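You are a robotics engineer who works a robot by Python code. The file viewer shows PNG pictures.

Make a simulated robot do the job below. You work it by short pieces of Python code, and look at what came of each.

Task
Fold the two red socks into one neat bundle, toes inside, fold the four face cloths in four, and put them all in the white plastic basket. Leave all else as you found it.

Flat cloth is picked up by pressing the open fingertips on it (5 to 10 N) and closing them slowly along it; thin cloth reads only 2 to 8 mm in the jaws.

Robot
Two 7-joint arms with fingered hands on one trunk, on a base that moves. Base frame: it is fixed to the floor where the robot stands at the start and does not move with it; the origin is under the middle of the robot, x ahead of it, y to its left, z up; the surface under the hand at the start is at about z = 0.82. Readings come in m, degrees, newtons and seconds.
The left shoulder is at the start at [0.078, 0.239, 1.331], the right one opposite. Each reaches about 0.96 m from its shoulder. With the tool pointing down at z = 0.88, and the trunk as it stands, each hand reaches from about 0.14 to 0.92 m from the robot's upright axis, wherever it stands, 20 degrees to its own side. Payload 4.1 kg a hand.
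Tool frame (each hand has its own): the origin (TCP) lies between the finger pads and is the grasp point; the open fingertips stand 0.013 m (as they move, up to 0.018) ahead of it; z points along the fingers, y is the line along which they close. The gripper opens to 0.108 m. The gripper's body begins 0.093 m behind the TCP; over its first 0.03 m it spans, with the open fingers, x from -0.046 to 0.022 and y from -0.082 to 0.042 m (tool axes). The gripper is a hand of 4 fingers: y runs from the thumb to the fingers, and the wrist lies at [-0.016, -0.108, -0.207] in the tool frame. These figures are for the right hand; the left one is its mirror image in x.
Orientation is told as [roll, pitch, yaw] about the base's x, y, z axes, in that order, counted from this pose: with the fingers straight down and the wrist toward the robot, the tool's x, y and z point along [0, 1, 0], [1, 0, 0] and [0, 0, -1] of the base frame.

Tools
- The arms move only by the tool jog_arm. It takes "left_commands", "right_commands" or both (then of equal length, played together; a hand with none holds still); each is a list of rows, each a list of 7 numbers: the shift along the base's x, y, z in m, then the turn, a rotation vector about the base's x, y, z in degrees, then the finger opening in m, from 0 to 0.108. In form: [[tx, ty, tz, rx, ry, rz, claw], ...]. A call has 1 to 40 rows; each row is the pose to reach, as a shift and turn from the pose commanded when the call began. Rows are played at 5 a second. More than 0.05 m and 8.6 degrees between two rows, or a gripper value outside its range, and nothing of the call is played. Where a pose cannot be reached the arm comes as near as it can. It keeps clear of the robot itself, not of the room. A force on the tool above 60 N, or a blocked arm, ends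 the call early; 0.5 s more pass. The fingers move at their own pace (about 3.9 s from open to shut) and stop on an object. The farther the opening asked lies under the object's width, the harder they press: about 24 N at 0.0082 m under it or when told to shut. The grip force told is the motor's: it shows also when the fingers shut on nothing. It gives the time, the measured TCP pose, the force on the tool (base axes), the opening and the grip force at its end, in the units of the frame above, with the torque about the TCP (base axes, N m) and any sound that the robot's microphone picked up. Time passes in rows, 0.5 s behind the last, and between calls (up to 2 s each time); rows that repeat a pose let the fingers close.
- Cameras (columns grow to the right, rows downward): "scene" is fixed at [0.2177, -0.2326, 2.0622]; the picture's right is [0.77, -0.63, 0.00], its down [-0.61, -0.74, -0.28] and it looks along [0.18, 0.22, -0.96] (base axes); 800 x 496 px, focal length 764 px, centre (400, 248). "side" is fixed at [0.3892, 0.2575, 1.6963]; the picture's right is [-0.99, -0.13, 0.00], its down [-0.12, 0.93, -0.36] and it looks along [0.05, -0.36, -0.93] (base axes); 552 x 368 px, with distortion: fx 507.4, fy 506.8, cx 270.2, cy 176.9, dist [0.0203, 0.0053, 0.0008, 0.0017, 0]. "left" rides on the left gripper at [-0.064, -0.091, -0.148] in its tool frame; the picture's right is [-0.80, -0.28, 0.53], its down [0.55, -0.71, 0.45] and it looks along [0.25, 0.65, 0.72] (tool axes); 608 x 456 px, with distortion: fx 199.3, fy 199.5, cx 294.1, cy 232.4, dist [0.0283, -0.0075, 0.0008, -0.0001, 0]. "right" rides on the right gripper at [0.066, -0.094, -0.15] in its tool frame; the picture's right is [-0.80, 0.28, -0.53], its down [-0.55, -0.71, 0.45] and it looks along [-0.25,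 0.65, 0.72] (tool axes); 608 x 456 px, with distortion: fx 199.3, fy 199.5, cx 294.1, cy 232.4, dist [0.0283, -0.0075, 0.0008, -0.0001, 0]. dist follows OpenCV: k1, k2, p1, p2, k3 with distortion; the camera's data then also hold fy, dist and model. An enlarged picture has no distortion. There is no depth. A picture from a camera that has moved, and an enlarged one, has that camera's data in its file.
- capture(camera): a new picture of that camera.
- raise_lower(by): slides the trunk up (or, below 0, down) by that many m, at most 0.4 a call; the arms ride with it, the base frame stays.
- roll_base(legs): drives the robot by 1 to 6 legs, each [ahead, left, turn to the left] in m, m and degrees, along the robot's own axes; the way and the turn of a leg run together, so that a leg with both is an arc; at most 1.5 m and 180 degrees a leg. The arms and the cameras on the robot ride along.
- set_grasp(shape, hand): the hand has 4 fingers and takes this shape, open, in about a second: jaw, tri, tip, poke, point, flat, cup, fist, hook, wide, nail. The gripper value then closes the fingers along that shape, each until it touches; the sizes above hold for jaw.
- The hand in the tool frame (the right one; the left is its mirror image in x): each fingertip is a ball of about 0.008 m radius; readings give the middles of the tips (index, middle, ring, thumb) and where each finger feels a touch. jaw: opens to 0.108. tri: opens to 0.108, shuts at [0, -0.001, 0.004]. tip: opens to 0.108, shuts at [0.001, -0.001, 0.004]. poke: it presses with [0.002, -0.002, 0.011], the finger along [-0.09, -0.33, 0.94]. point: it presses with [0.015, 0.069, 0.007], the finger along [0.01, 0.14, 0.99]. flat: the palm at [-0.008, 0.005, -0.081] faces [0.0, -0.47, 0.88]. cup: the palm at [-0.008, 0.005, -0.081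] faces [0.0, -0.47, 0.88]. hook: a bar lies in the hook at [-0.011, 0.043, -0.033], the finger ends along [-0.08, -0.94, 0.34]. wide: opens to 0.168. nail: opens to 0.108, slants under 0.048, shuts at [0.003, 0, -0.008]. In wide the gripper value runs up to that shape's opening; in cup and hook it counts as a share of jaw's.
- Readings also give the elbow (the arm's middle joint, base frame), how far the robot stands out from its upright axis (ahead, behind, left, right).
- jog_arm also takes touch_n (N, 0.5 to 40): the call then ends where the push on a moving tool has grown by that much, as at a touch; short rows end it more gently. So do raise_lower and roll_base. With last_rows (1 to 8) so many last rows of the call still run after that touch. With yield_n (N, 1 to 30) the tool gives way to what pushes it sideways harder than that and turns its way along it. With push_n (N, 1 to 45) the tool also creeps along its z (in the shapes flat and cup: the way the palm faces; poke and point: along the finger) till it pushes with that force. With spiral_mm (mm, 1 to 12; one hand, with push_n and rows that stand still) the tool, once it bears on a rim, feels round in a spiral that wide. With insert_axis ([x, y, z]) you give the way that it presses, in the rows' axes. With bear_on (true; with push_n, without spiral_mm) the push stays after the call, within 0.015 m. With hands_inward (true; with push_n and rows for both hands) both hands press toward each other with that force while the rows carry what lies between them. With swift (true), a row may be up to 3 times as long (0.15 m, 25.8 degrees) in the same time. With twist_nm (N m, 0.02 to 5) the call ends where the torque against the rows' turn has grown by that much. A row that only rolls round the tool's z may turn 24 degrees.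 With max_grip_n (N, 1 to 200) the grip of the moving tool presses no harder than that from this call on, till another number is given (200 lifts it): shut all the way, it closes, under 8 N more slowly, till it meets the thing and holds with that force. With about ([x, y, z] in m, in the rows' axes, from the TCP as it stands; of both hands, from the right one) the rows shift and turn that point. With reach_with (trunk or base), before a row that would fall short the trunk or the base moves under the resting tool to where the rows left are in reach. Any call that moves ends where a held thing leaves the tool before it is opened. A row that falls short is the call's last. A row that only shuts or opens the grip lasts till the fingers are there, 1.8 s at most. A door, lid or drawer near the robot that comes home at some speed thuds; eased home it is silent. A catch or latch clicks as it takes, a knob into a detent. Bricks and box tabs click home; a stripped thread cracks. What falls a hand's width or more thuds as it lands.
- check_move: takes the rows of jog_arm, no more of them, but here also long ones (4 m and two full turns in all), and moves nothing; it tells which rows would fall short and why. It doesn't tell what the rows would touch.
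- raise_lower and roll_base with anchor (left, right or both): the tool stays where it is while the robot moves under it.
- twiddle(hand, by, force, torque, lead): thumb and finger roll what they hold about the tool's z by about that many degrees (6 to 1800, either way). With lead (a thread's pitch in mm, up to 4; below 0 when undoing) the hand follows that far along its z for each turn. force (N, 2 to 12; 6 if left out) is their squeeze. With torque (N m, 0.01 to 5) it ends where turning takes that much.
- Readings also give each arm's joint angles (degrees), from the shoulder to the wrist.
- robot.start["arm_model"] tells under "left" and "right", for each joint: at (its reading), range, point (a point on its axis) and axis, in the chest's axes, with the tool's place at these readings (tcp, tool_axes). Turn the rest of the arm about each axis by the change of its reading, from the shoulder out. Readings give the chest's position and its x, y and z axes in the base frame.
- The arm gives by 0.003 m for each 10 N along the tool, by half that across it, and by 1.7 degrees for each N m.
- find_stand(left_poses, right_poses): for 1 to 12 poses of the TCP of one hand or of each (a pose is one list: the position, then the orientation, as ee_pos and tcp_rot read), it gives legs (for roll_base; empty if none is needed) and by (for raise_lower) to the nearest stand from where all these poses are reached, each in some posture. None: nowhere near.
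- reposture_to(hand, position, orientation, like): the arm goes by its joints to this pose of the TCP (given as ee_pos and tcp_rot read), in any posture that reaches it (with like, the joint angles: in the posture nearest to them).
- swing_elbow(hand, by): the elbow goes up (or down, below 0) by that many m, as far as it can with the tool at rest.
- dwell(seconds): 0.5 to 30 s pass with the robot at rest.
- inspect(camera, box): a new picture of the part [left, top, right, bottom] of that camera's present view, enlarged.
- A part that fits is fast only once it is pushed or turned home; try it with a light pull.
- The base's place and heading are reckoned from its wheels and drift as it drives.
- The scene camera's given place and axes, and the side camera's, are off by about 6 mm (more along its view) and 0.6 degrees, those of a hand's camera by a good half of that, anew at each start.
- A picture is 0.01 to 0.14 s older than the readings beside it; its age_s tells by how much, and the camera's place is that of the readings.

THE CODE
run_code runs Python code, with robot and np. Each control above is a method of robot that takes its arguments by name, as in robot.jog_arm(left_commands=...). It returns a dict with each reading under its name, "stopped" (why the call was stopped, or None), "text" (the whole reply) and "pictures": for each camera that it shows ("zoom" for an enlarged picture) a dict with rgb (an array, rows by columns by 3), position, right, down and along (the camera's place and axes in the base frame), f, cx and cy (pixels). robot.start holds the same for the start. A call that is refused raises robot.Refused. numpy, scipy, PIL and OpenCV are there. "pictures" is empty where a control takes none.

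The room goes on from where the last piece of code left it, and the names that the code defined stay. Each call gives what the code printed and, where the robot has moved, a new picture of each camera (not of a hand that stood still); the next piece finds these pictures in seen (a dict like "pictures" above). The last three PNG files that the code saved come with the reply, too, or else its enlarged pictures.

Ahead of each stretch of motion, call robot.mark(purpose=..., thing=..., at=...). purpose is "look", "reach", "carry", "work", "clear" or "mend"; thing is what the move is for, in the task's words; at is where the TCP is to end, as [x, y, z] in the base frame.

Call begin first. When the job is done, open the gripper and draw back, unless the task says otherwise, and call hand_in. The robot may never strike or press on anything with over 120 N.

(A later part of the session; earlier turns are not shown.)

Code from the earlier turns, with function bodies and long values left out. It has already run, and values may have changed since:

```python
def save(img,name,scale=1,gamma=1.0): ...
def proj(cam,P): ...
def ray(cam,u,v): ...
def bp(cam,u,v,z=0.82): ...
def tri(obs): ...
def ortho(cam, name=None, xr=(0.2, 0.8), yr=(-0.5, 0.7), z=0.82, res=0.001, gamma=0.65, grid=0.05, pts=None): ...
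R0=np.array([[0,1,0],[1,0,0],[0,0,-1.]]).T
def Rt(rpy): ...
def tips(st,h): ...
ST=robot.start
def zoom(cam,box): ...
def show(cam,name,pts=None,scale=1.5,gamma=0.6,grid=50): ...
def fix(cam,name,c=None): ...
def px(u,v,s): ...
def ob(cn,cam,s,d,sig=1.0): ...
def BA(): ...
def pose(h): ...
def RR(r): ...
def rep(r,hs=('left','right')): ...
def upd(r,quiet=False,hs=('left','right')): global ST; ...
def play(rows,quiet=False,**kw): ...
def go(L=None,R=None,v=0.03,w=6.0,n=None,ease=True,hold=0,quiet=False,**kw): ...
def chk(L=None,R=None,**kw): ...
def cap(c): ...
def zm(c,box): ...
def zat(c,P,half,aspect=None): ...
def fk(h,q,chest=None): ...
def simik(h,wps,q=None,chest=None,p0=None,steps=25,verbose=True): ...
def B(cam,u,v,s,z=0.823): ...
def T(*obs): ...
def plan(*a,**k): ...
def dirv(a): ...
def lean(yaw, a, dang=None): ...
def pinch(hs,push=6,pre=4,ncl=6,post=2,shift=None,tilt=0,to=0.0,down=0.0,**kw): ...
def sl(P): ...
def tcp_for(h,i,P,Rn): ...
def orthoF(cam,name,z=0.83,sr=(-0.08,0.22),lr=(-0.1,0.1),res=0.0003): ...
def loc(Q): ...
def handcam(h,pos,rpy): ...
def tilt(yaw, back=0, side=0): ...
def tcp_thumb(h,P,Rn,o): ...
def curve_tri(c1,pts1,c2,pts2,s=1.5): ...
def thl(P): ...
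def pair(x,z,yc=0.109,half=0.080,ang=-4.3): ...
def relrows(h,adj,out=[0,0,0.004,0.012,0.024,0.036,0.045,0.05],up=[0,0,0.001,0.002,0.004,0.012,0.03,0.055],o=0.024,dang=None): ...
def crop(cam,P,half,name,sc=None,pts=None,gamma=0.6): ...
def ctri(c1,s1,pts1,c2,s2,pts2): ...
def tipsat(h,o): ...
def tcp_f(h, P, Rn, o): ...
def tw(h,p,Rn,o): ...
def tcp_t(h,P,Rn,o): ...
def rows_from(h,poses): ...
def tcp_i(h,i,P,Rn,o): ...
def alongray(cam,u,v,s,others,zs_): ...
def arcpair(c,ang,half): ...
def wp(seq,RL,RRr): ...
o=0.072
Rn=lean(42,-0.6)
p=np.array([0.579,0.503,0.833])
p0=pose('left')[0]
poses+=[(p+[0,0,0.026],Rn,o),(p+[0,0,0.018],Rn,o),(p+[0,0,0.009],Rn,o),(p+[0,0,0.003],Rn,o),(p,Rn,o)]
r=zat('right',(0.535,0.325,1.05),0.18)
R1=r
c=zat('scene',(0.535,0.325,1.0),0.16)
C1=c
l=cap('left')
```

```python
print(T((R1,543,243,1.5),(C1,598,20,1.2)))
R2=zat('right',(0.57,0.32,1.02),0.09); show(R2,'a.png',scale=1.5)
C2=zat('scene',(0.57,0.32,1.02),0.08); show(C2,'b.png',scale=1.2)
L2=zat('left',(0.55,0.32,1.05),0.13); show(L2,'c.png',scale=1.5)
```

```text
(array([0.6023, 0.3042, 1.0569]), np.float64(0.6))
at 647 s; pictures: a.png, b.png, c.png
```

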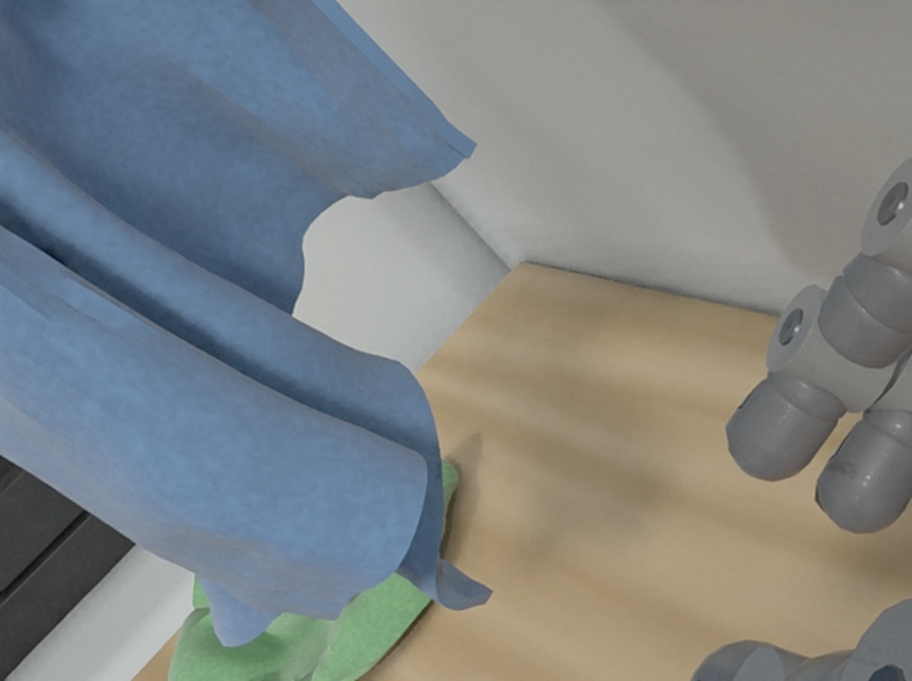

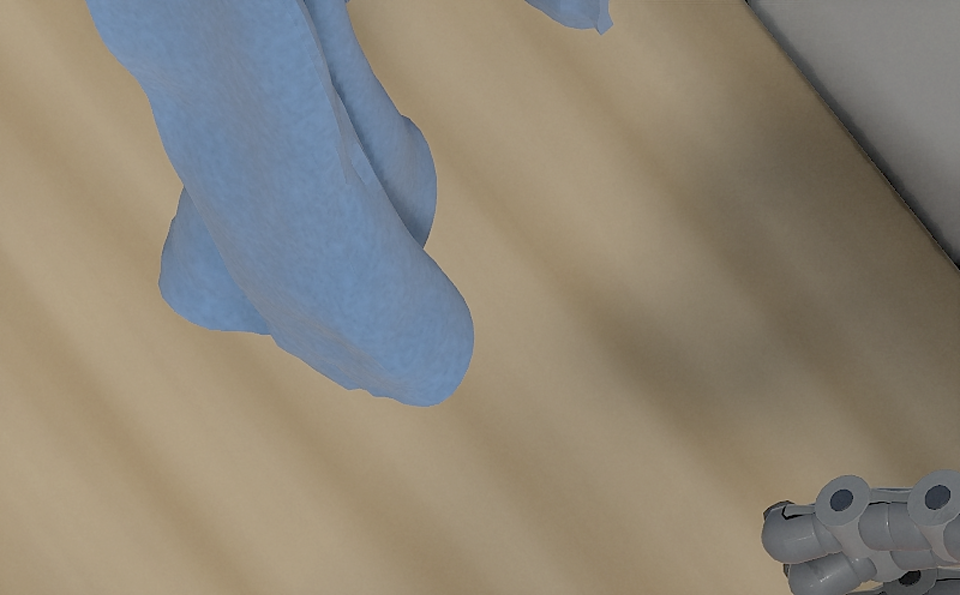

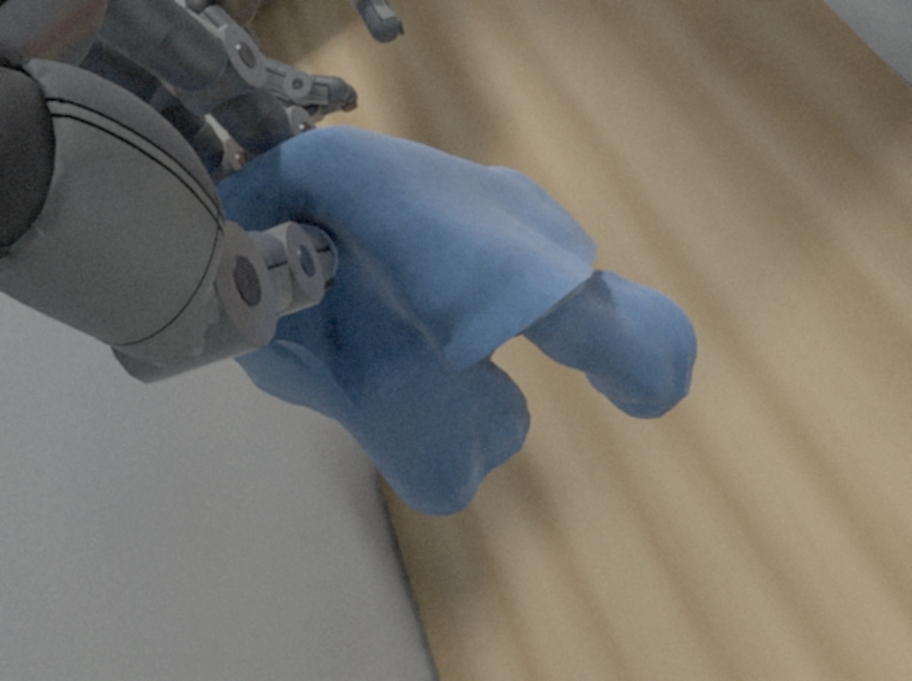

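```python
robot.mark(purpose='carry',thing='blue face cloth',at=[0.53,0.315,1.17])
chk(L=[((0.53,0.315,1.17),tilt(-135,2,-6),0)])
go(L=[((0.53,0.315,1.17),tilt(-135,2,-6),0)],v=0.02,w=5)
robot.dwell(seconds=0.8)
R2=zat('right',(0.56,0.27,1.06),0.09); show(R2,'a.png',scale=1.5)
C2=zat('scene',(0.56,0.27,1.05),0.08); show(C2,'b.png',scale=1.2)
S2=zat('side',(0.56,0.24,1.05),0.08); show(S2,'c.png',scale=1.6)
```

```text
10 rows
every row is in reach
left fingertips at the last pose, as now bent (base frame): [[0.514, 0.313, 1.164], [0.528, 0.299, 1.167], [0.543, 0.291, 1.171], [0.531, 0.319, 1.169]]
t 649.6 stopped: None
  left [0.53, 0.3149, 1.1697] [6.0, 2.0, -135.0] F [-0.2, 0.2, 0.9] w 0.0084 g 23.7 q [75.3, 77.0, -77.5, 105.8, 131.0, -77.1, -100.4]
  | left joints allow a turn about the tool's z of: [110.0, -70.0]
at 652 s; pictures: scene, left, side, a.png, b.png, c.png
```

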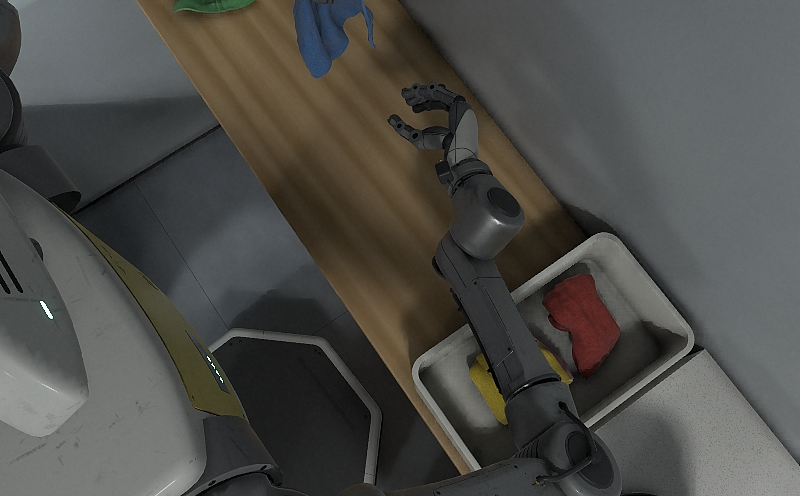

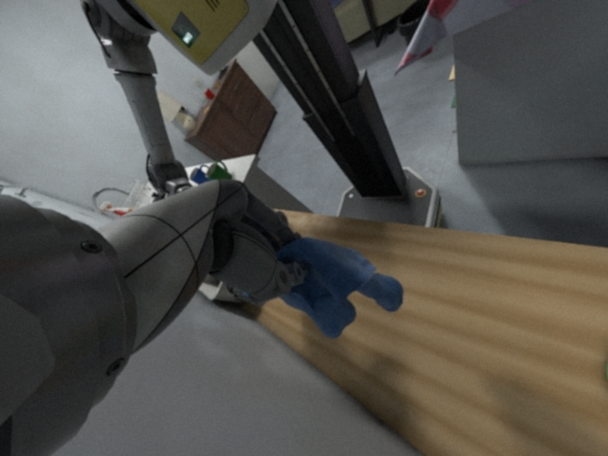

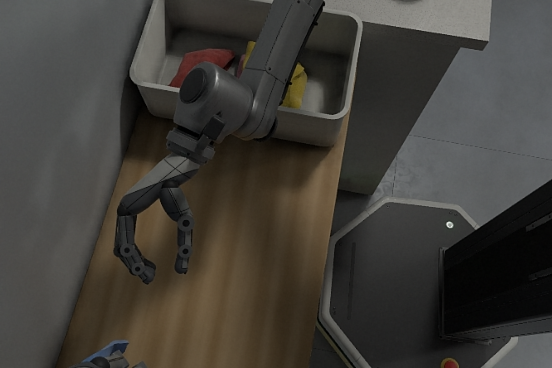

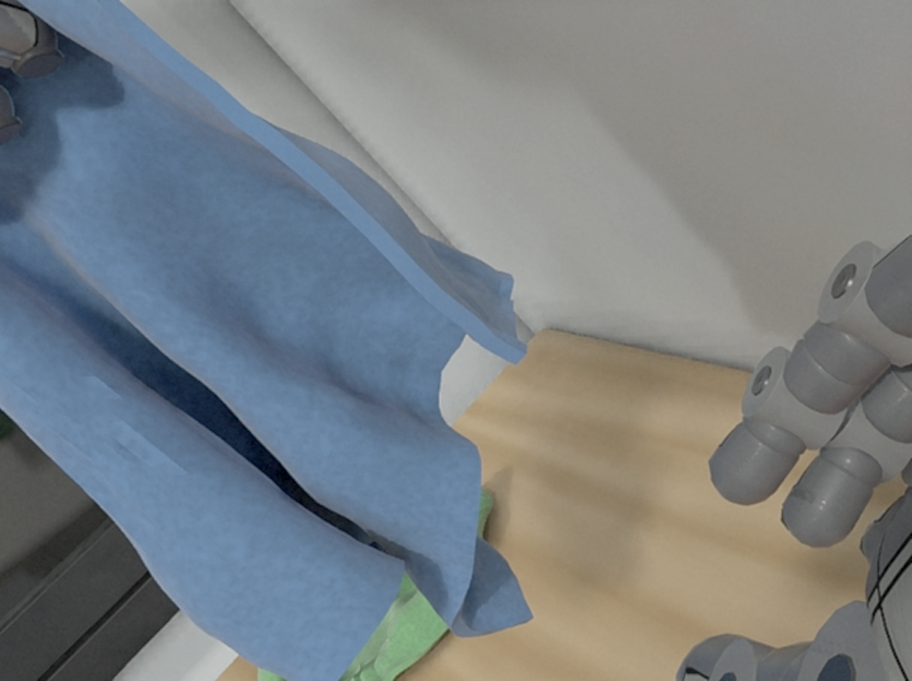

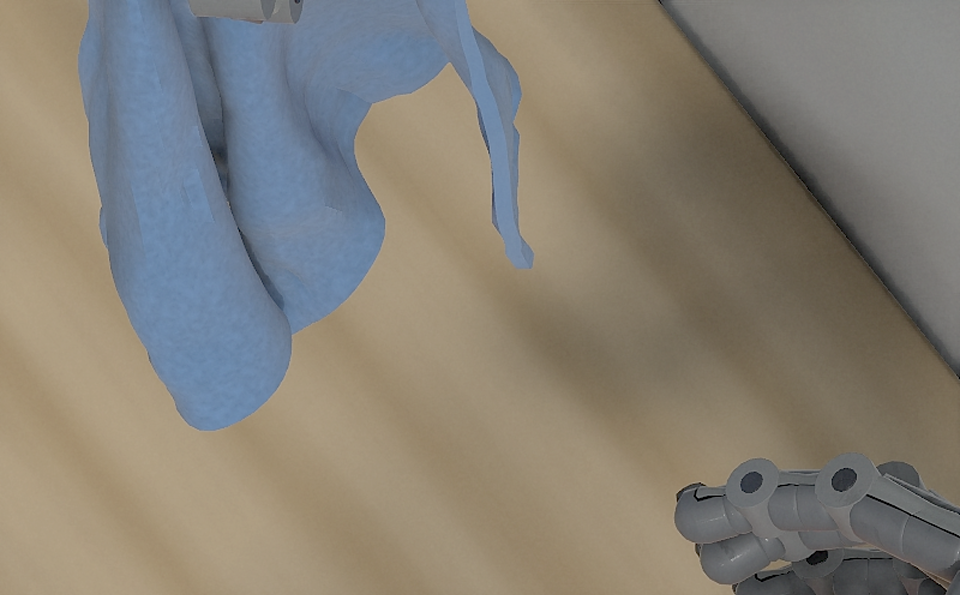

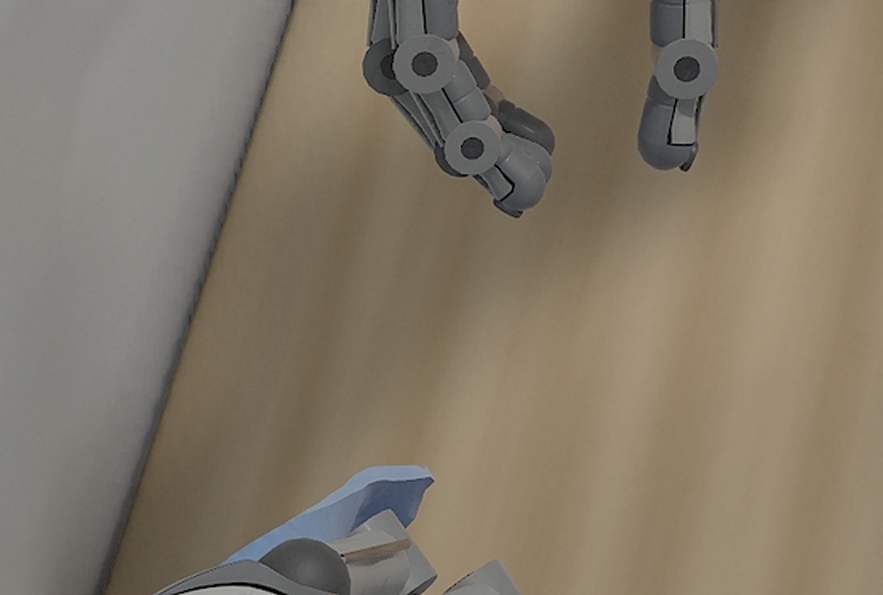

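```python
K,e=T((R2,521,354,1.5),(C2,522,262,1.2),(S2,430,472,1.6)); print(K,e)
print('outer edge'); E1=ctri(R2,1.5,[(490,335),(450,303),(400,258),(350,205),(300,160),(250,125),(200,85)],C2,1.2,[(520,262),(505,225),(500,150),(490,110),(470,55),(458,0)])
print('lower edge'); E2=ctri(R2,1.5,[(516,320),(512,277),(470,255),(425,235)],C2,1.2,[(533,255),(520,225),(518,130),(520,90),(505,60),(475,30)])
print(pose('right')[0],tips(ST,'right').round(3))
```

```text
[0.5623 0.2515 1.0516] 6.4
outer edge
(490, 335) [0.569 0.271 1.053] 0.1
(450, 303) [0.566 0.267 1.069] 0.1
(400, 258) [0.563 0.263 1.087] 0.1
(350, 205) [0.566 0.273 1.102] 0.0
(300, 160) [0.567 0.281 1.116] 0.0
(250, 125) [0.563 0.274 1.129] 0.0
(200, 85) [0.56  0.272 1.142] 0.0
lower edge
(516, 320) [0.579 0.278 1.047] 0.1
(512, 277) [0.595 0.299 1.049] 0.0
(470, 255) [0.584 0.283 1.069] 0.0
(425, 235) [0.574 0.27  1.085] 0.1
[0.5402 0.1555 1.0299] [[0.557 0.171 1.037]
 [0.56  0.163 1.02 ]
 [0.565 0.153 1.005]
 [0.52  0.151 1.028]]
at 652 s; pictures: none, as the robot has not moved
```

```python
Rn=tilt(-18,0,-67); G=np.array([0.576,0.279,1.068]); ap=dirv(68)
M=Rn.as_matrix()@R0
print('cam',(G+M@[0.066,-0.094,-0.15]).round(3),'tips',(G+tipsat('right',0.028)@M.T).round(3).tolist())
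ML=Rt(ST['left_tcp_rot']); pl=pose('left')[0]; print('left knuckle',(pl+ML@[0,0.05,-0.075]).round(3),'left cam',(pl+ML@[-0.064,-0.091,-0.148]).round(3))
simik('right',[(G-0.06*ap,Rn),(G,Rn)])
robot.mark(purpose='reach',thing='blue face cloth',at=G.round(3).tolist())
go(R=[(G-0.06*ap,Rn,0.028),(G-0.022*ap,Rn,0.028)],v=0.02,w=5)
R2=zat('right',G,0.055); show(R2,'a.png',scale=1.5,pts=[G])
C2=zat('scene',G,0.055); show(C2,'b.png',scale=1.2,pts=[G])
S2=zat('side',(0.56,0.24,1.05),0.06); show(S2,'c.png',scale=1.6,pts=[G])
```

```text
cam [0.452 0.201 1.187] tips [[0.599, 0.279, 1.074], [0.597, 0.272, 1.058], [0.594, 0.263, 1.043], [0.555, 0.288, 1.065]]
left knuckle [0.487 0.283 1.242] left cam [0.535 0.432 1.313]
right [0.554 0.223 1.068] err 0.000 q [ 22.   2. -62.  91. -34. -45. 133.] elbow [ 0.23  -0.216  1.066] wrist [0.39  0.07  1.134]
right [0.576 0.279 1.068] err 0.000 q [ 27.  -5. -60.  79. -36. -42. 136.] elbow [ 0.249 -0.162  1.082] wrist [0.412 0.125 1.134]
t 655.0 stopped: None
  right [0.5678, 0.2578, 1.0687] [66.8, 0.1, -17.7] F [-4.4, 1.0, -1.0] w 0.0276 g 0.1 q [26.1, -1.2, -62.4, 85.4, -33.7, -44.7, 135.7]
  | right joints allow a turn about the tool's z of: [20.0, -40.0]
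at 657 s; pictures: scene, right, side, a.png, b.png, c.png
```

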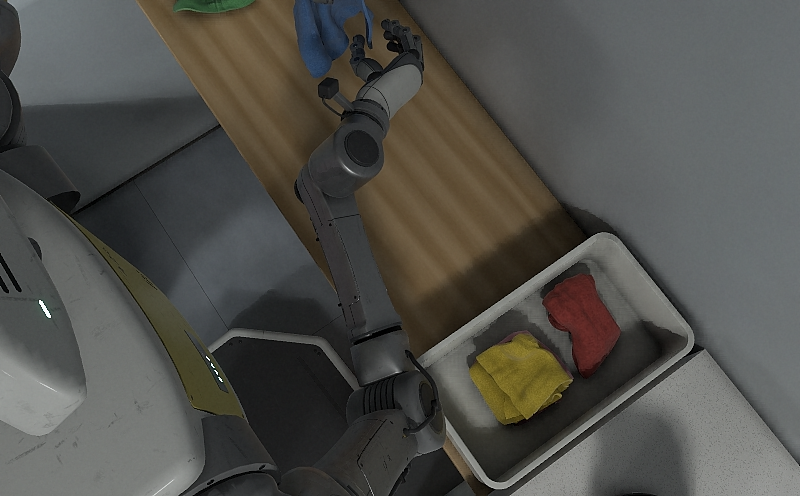

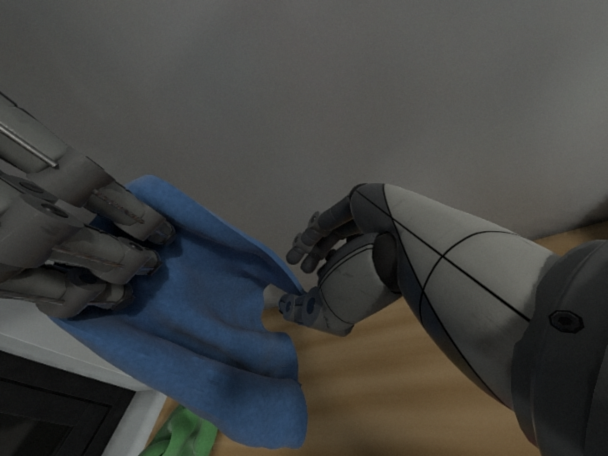

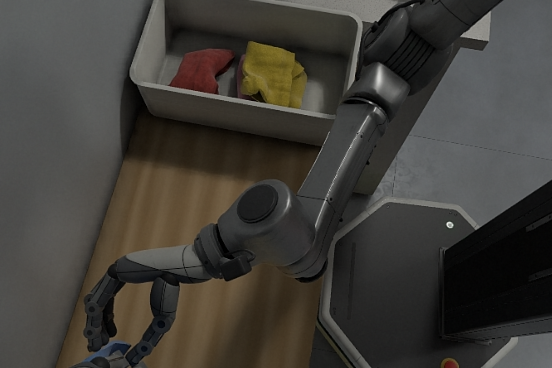

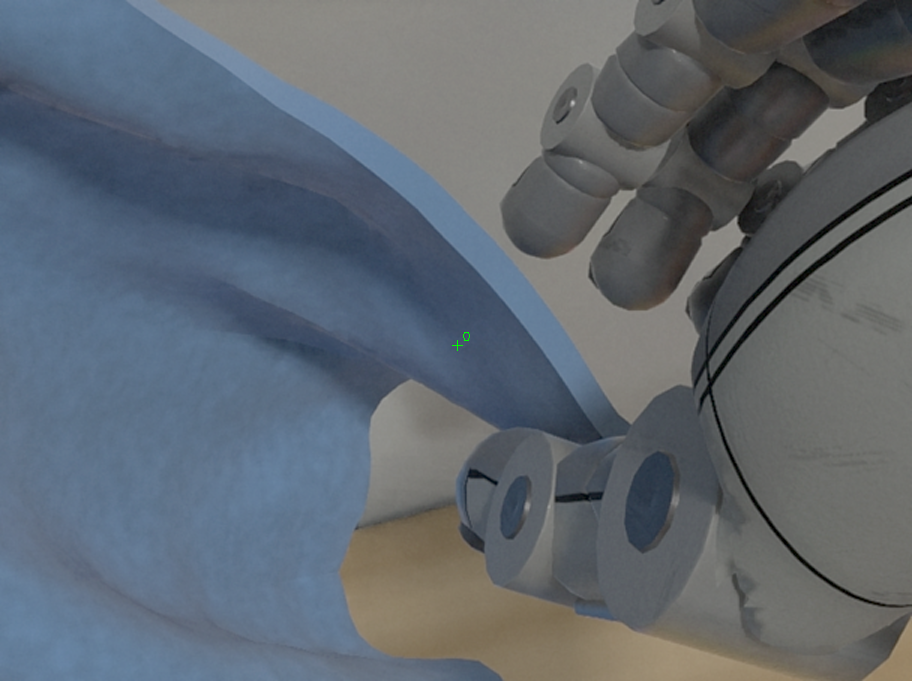

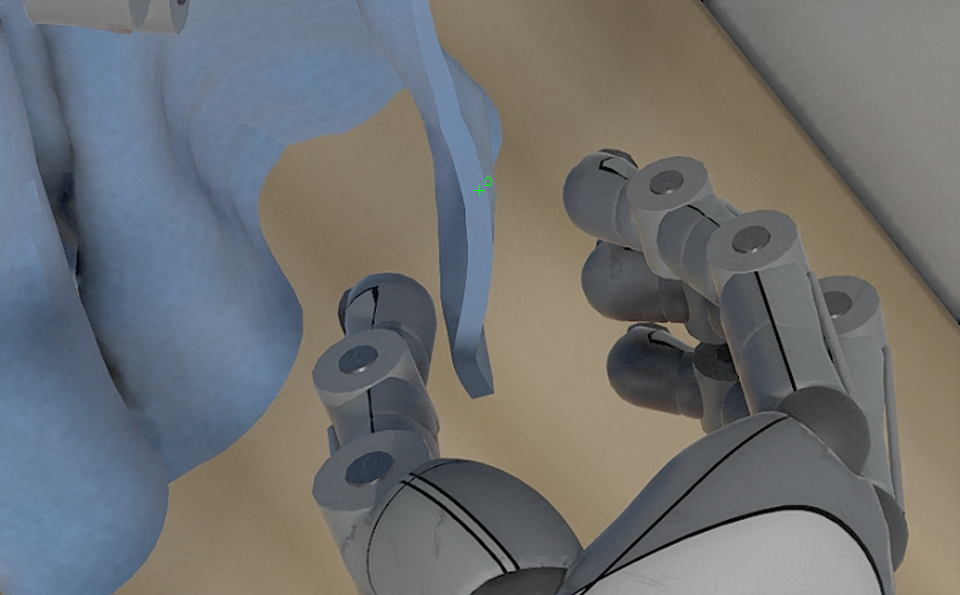

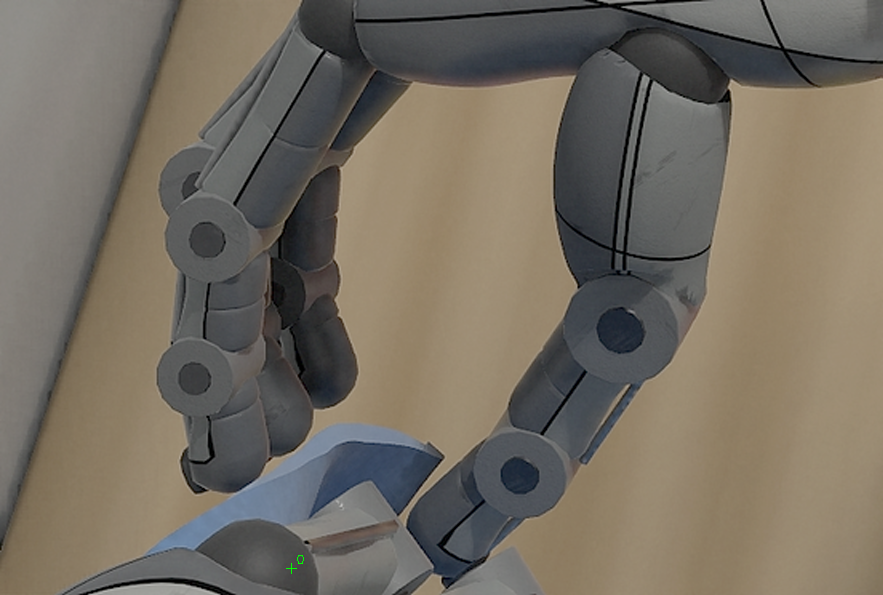

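```python
print(T((C2,482,394,1.2),(S2,436,452,1.6)))
E1=ctri(R2,1.5,[(615,420),(570,365),(510,280),(450,220),(400,175),(330,125),(250,75)],C2,1.2,[(480,390),(468,330),(478,240),(470,160),(445,90),(425,20)])
E2=ctri(R2,1.5,[(500,428),(460,403),(412,380)],C2,1.2,[(490,380),(494,200),(500,130),(480,85),(445,50)])
print([proj(C2,t)*1.2 for t in tips(ST,'right')]); print([proj(S2,t)*1.6 for t in tips(ST,'right')]); print([proj(R2,t)*1.5 for t in tips(ST,'right')])
```

```text
(array([0.557 , 0.2544, 1.0495]), np.float64(2.2))
(615, 420) [0.553 0.252 1.066] 0.2
(570, 365) [0.551 0.249 1.082] 0.1
(510, 280) [0.55  0.246 1.1  ] 0.1
(450, 220) [0.554 0.249 1.109] 0.2
(400, 175) [0.555 0.251 1.117] 0.3
(330, 125) [0.557 0.255 1.126] 0.1
(250, 75) [0.557 0.258 1.137] 0.2
(500, 428) [0.596 0.301 1.024] 0.1
(460, 403) [0.603 0.31  1.026] 0.1
(412, 380) [0.601 0.312 1.04 ] 0.2
[array([608.2109, 198.7293]), array([627.4138, 288.511 ]), array([650.3559, 373.1482]), array([404.7449, 320.8229])]
[array([229.5757, 448.1922]), array([278.7699, 411.4101]), array([323.7875, 366.0572]), array([442.4566, 521.949 ])]
[array([541.1516, 204.8491]), array([640.2124, 264.2799]), array([734.5209, 305.2169]), array([516.5529, 477.3008])]
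at 657 s; pictures: none, as the robot has not moved
```

```python
G=np.array([0.5705,0.269,1.064]); Rn=tilt(-19,0,-67)
poses=[(pose('right')[0]*0.5+G*0.5,Rn,0.028),(G,Rn,0.024),(G,Rn,0.018),(G,Rn,0.012),(G,Rn,0.006),(G,Rn,0),(G,Rn,0),(G,Rn,0)]
play({'right':rows_from('right',poses)})
print(tips(ST,'right').round(3))
R2=zat('right',G,0.055); show(R2,'a.png',scale=1.5)
C2=zat('scene',G,0.055); show(C2,'b.png',scale=1.2)
S2=zat('side',(0.56,0.24,1.05),0.06); show(S2,'c.png',scale=1.6)
```

```text
t 660.3 stopped: None
  right [0.5703, 0.2692, 1.0637] [67.2, -0.1, -19.2] F [-3.1, 0.2, 0.0] w 0.0035 g 24.6 q [28.3, -1.8, -64.9, 81.9, -36.7, -45.9, 142.3]
  | left_mean force: [-0.26, 0.84, 1.13]
  | right_mean force: [-3.0, 0.17, 0.02]
  | right joints allow a turn about the tool's z of: [20.0, -40.0]
[[0.583 0.272 1.07 ]
 [0.578 0.265 1.053]
 [0.572 0.257 1.038]
 [0.566 0.274 1.064]]
at 660 s; pictures: scene, right, side, a.png, b.png, c.png
```

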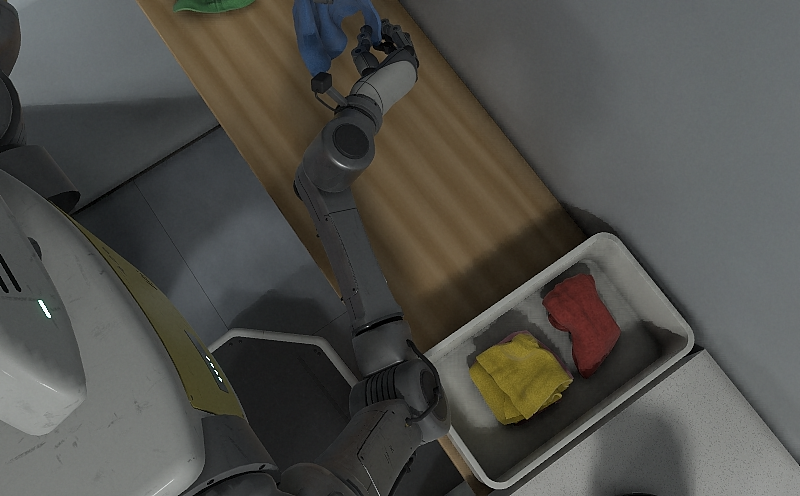

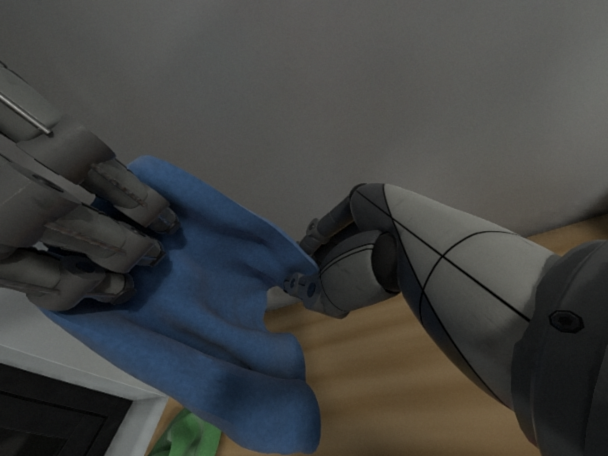

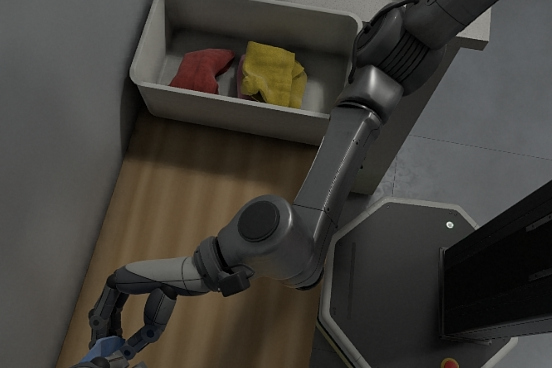

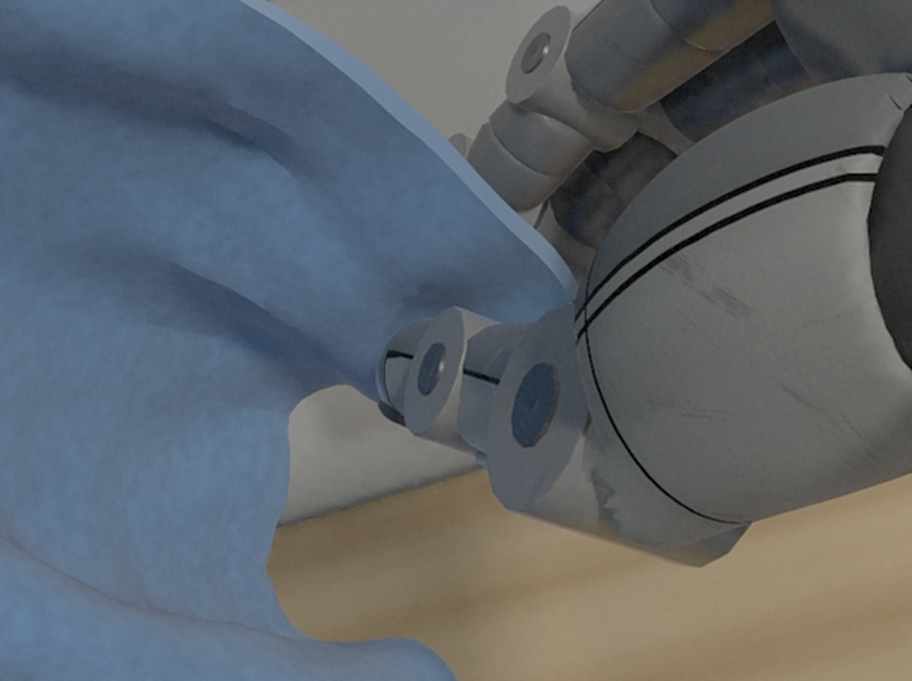

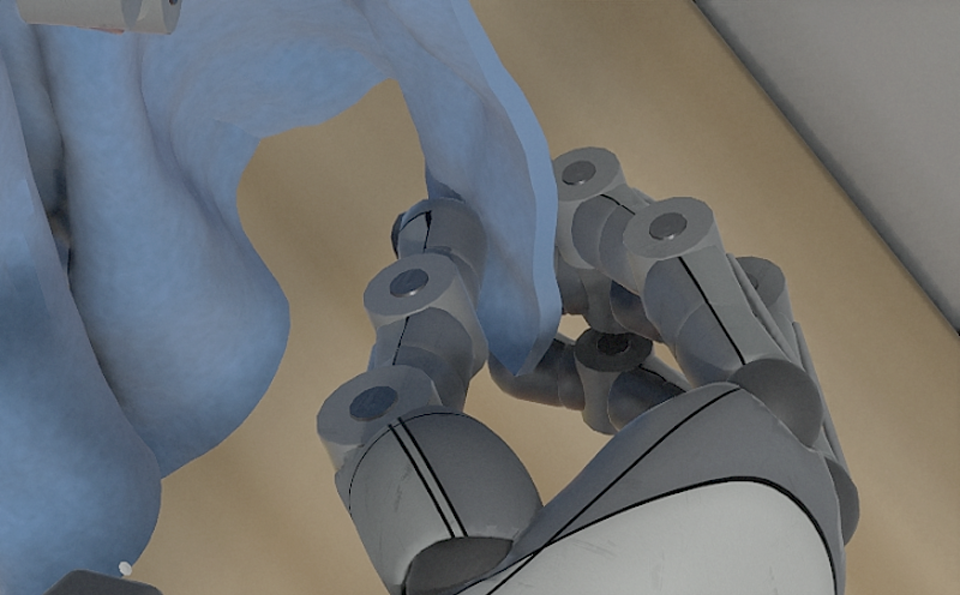

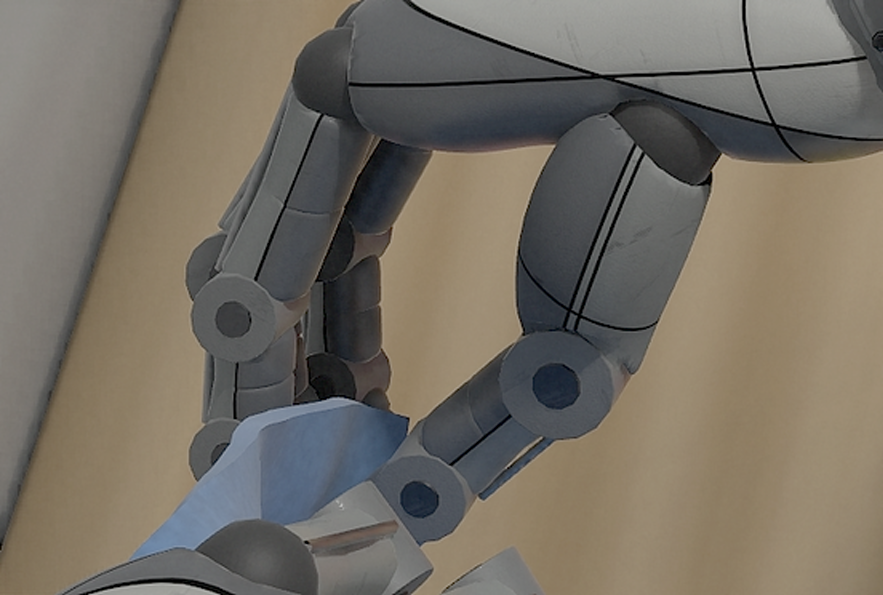

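```python
Lw=[((0.54,0.30,1.17),tilt(-115,-5,0),0),((0.545,0.262,1.145),tilt(-90,-18,0),0)]
Rw=[((0.565,0.20,1.13),tilt(-10,0,-55),0),((0.555,0.15,1.19),tilt(-3,0,-40),0)]
Lw2=[((0.545,0.275,1.16),tilt(-80,-16,3),0.03),((0.545,0.33,1.17),tilt(-45,-8,22),0.03),((0.545,0.345,1.10),tilt(-5,0,52),0.028),((0.55,0.31,1.02),tilt(15,0,70),0.026)]
Rw2=[((0.555,0.147,1.192),tilt(-3,0,-38),0),((0.553,0.13,1.2),tilt(-2,0,-25),0),((0.55,0.115,1.205),tilt(0,0,-14),0),((0.55,0.11,1.205),tilt(0,0,-10),0)]
simik('left',[(w[0],w[1]) for w in Lw+Lw2]); simik('right',[(w[0],w[1]) for w in Rw+Rw2])
robot.mark(purpose='carry',thing='blue face cloth',at=[0.55,0.11,1.205])
go(L=Lw,R=Rw,v=0.018,w=4.5)
print(ST['right_width'],ST['right_finger_force'])
```

```text
left [0.54 0.3  1.17] err 0.000 q [ 75.  75. -78. 100. 138. -72. -86.] elbow [0.314 0.548 1.47 ] wrist [0.608 0.407 1.367]
left [0.545 0.262 1.145] err 0.000 q [ 67.  79. -77. 104. 148. -49. -80.] elbow [0.284 0.569 1.45 ] wrist [0.561 0.429 1.308]
left [0.545 0.275 1.16 ] err 0.000 q [ 70.  83. -80. 108. 146. -43. -70.] elbow [0.267 0.577 1.471] wrist [0.544 0.438 1.328]
left [0.545 0.33  1.17 ] err 0.000 q [ 76.  90. -90. 109. 145. -35. -38.] elbow [0.232 0.588 1.501] wrist [0.516 0.49  1.339]
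left [0.545 0.345 1.1  ] err 0.001 q [ 43.  88. -68. 104. 164. -21. -25.] elbow [0.198 0.608 1.425] wrist [0.453 0.527 1.215]
left [0.55 0.31 1.02] err 0.000 q [  6.  67. -32. 101. 164. -11. -28.] elbow [0.128 0.587 1.255] wrist [0.394 0.475 1.076]
right [0.565 0.2   1.13 ] err 0.000 q [ 39.  13. -66. 106.  -6. -62. 122.] elbow [ 0.335 -0.265  1.132] wrist [0.427 0.043 1.235]
right [0.555 0.15  1.19 ] err 0.000 q [ 52.  21. -63. 120.  16. -78. 111.] elbow [ 0.399 -0.301  1.209] wrist [0.439 0.01  1.338]
right [0.555 0.147 1.192] err 0.000 q [ 53.  22. -64. 120.  18. -80. 110.] elbow [ 0.404 -0.3    1.216] wrist [0.44  0.013 1.345]
right [0.553 0.13  1.2  ] err 0.000 q [ 61.  22. -64. 120.  27. -92. 106.] elbow [ 0.431 -0.286  1.259] wrist [0.441 0.032 1.381]
right [0.55  0.115 1.205] err 0.000 q [ 66.  21. -66. 120.  33. -99. 102.] elbow [ 0.447 -0.274  1.292] wrist [0.442 0.049 1.402]
right [0.55  0.11  1.205] err 0.000 q [  68.   21.  -66.  119.   35. -102.  101.] elbow [ 0.451 -0.267  1.301] wrist [0.442 0.058 1.406]
t 663.7 stopped: None
  left [0.5453, 0.2608, 1.1456] [0.0, -18.2, -90.2] F [-1.1, -2.7, 3.8] w 0.0059 g 24.1 q [65.9, 79.5, -75.7, 105.2, 147.5, -49.0, -80.0]
  right [0.5553, 0.1514, 1.1899] [40.0, 0.2, -3.0] F [-2.0, 2.4, -2.4] w 0.0003 g 23.8 q [51.7, 20.8, -63.2, 120.1, 16.0, -79.3, 110.3]
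  | left joints allow a turn about the tool's z of: [140.0, -40.0]
  | right joints allow a turn about the tool's z of: [70.0, -360.0]
0.0003 23.8
at 664 s; pictures: scene, right, left, side
```

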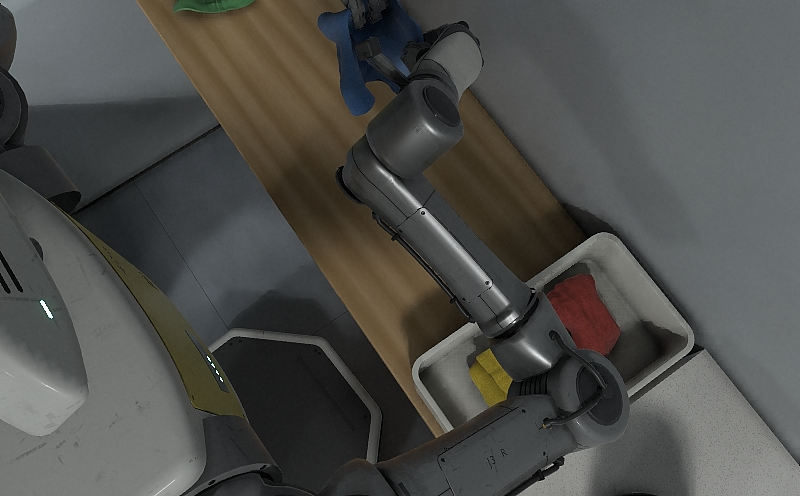

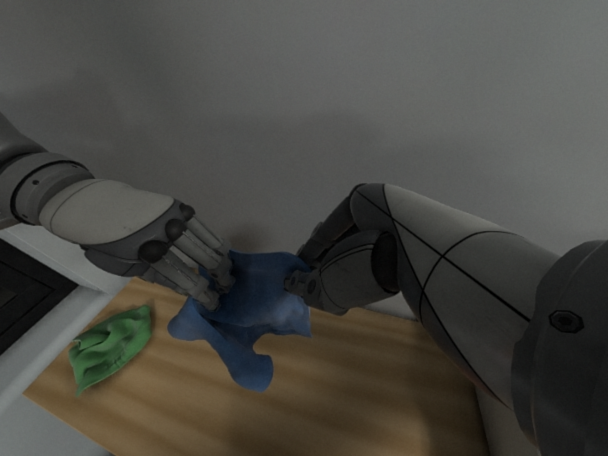

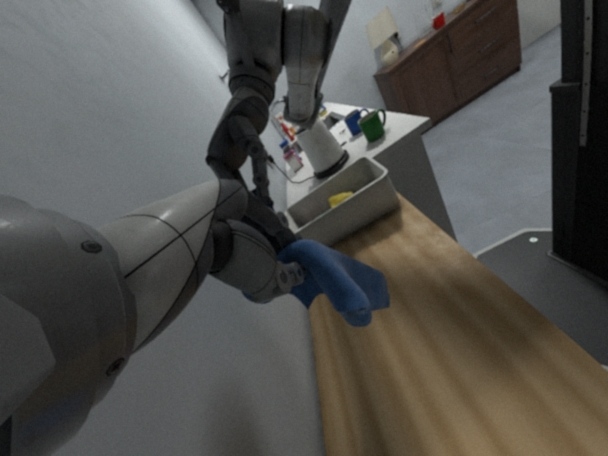

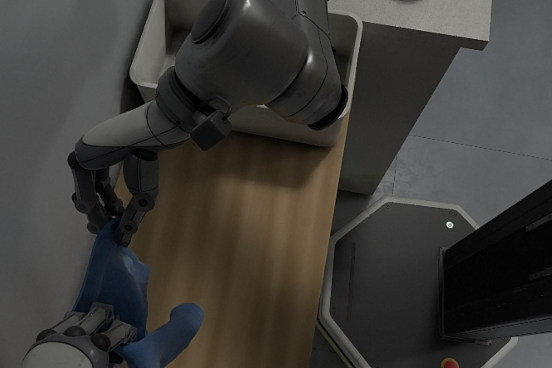

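```python
pl=pose('left')[0]; RLc=tilt(-90,-18,0)
poses=[(pl+[0,-0.008,0],RLc,0.0),(pl+[0,-0.010,0],RLc,0.012),(pl+[0,-0.010,0.002],RLc,0.02),(pl+[0,-0.008,0.005],RLc,0.028)]
A=rows_from('left',poses)
rows=plan([(w[0],w[1],0.028) for w in Lw2],Rw2,0.028,6.0,None,True,0)
rows['left'][:,6]=0.028
rows['left']=np.vstack([A,rows['left']]); rows['right']=np.vstack([np.zeros((4,7)),rows['right']])
print(len(rows['left'])); print(robot.check_move(left_commands=np.round(rows['left'],5).tolist(),right_commands=np.round(rows['right'],5).tolist())['text'])
print(rows['left'][:8].round(3))
```

```text
27
every row is in reach
left fingertips at the last pose, as now bent (base frame): [[0.564, 0.307, 1.028], [0.563, 0.314, 1.009], [0.555, 0.322, 0.993], [0.547, 0.31, 1.021]]
right fingertips at the last pose, as now bent (base frame): [[0.561, 0.112, 1.201], [0.556, 0.099, 1.201], [0.553, 0.082, 1.201], [0.545, 0.111, 1.204]]
[[ 0.    -0.008  0.     0.2   -0.     0.2    0.   ]
 [ 0.    -0.01   0.     0.2   -0.     0.2    0.012]
 [ 0.    -0.01   0.002  0.2   -0.     0.2    0.02 ]
 [ 0.    -0.008  0.005  0.2   -0.     0.2    0.028]
 [-0.     0.003  0.004  0.597  0.602  2.22   0.028]
 [-0.     0.01   0.012  1.676  1.986  6.587  0.028]
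 [-0.     0.018  0.016  1.943  4.176 11.774  0.028]
 [-0.     0.028  0.018  1.901  6.965 16.849  0.028]]
at 665 s; pictures: scene, side
```

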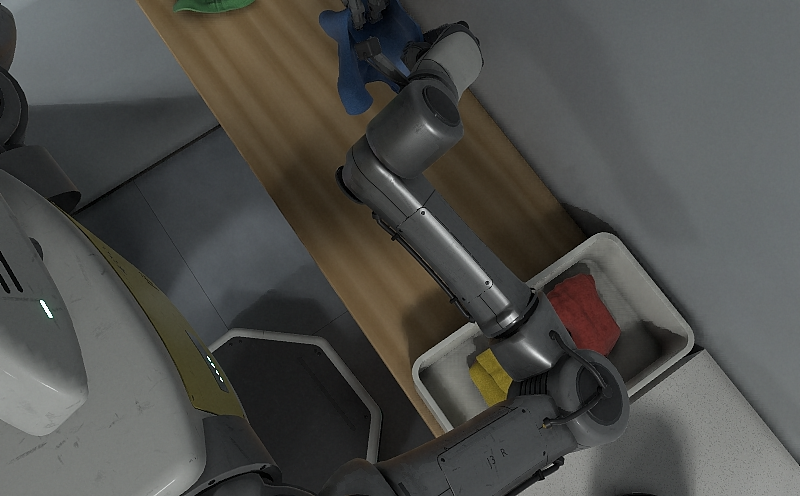

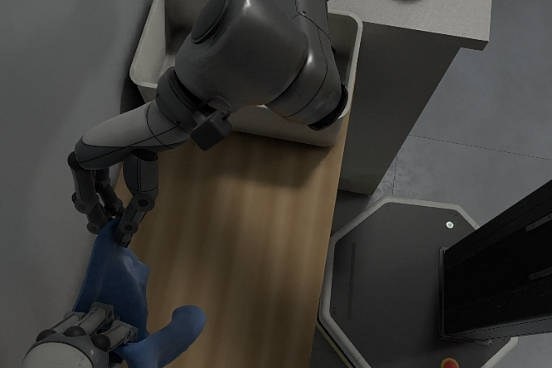

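```python
robot.mark(purpose='reach',thing='blue face cloth',at=[0.55,0.31,1.02])
play(rows)
L2=zat('left',(0.55,0.13,1.03),0.17); show(L2,'a.png',scale=1.5)
C2=zat('scene',(0.55,0.13,1.03),0.12); show(C2,'b.png',scale=1.2)
S2=zat('side',(0.55,0.13,1.03),0.12); show(S2,'c.png',scale=1.6)
```

```text
t 670.5 stopped: None
  left [0.5496, 0.311, 1.0188] [-70.0, 0.4, 15.1] F [-0.4, 0.0, 2.3] w 0.0283 g 0.1 q [4.1, 66.5, -29.7, 103.6, 153.6, -9.4, -18.6]
  right [0.5496, 0.1089, 1.2056] [10.1, -0.1, 0.2] F [-1.6, 0.5, -0.4] w 0.0 g 24.1 q [68.1, 21.0, -66.3, 120.1, 35.1, -102.3, 101.2]
  | left joints allow a turn about the tool's z of: [180.0, -190.0]
  | right joints allow a turn about the tool's z of: [70.0, -260.0]
at 673 s; pictures: scene, right, left, side, a.png, b.png, c.png
```

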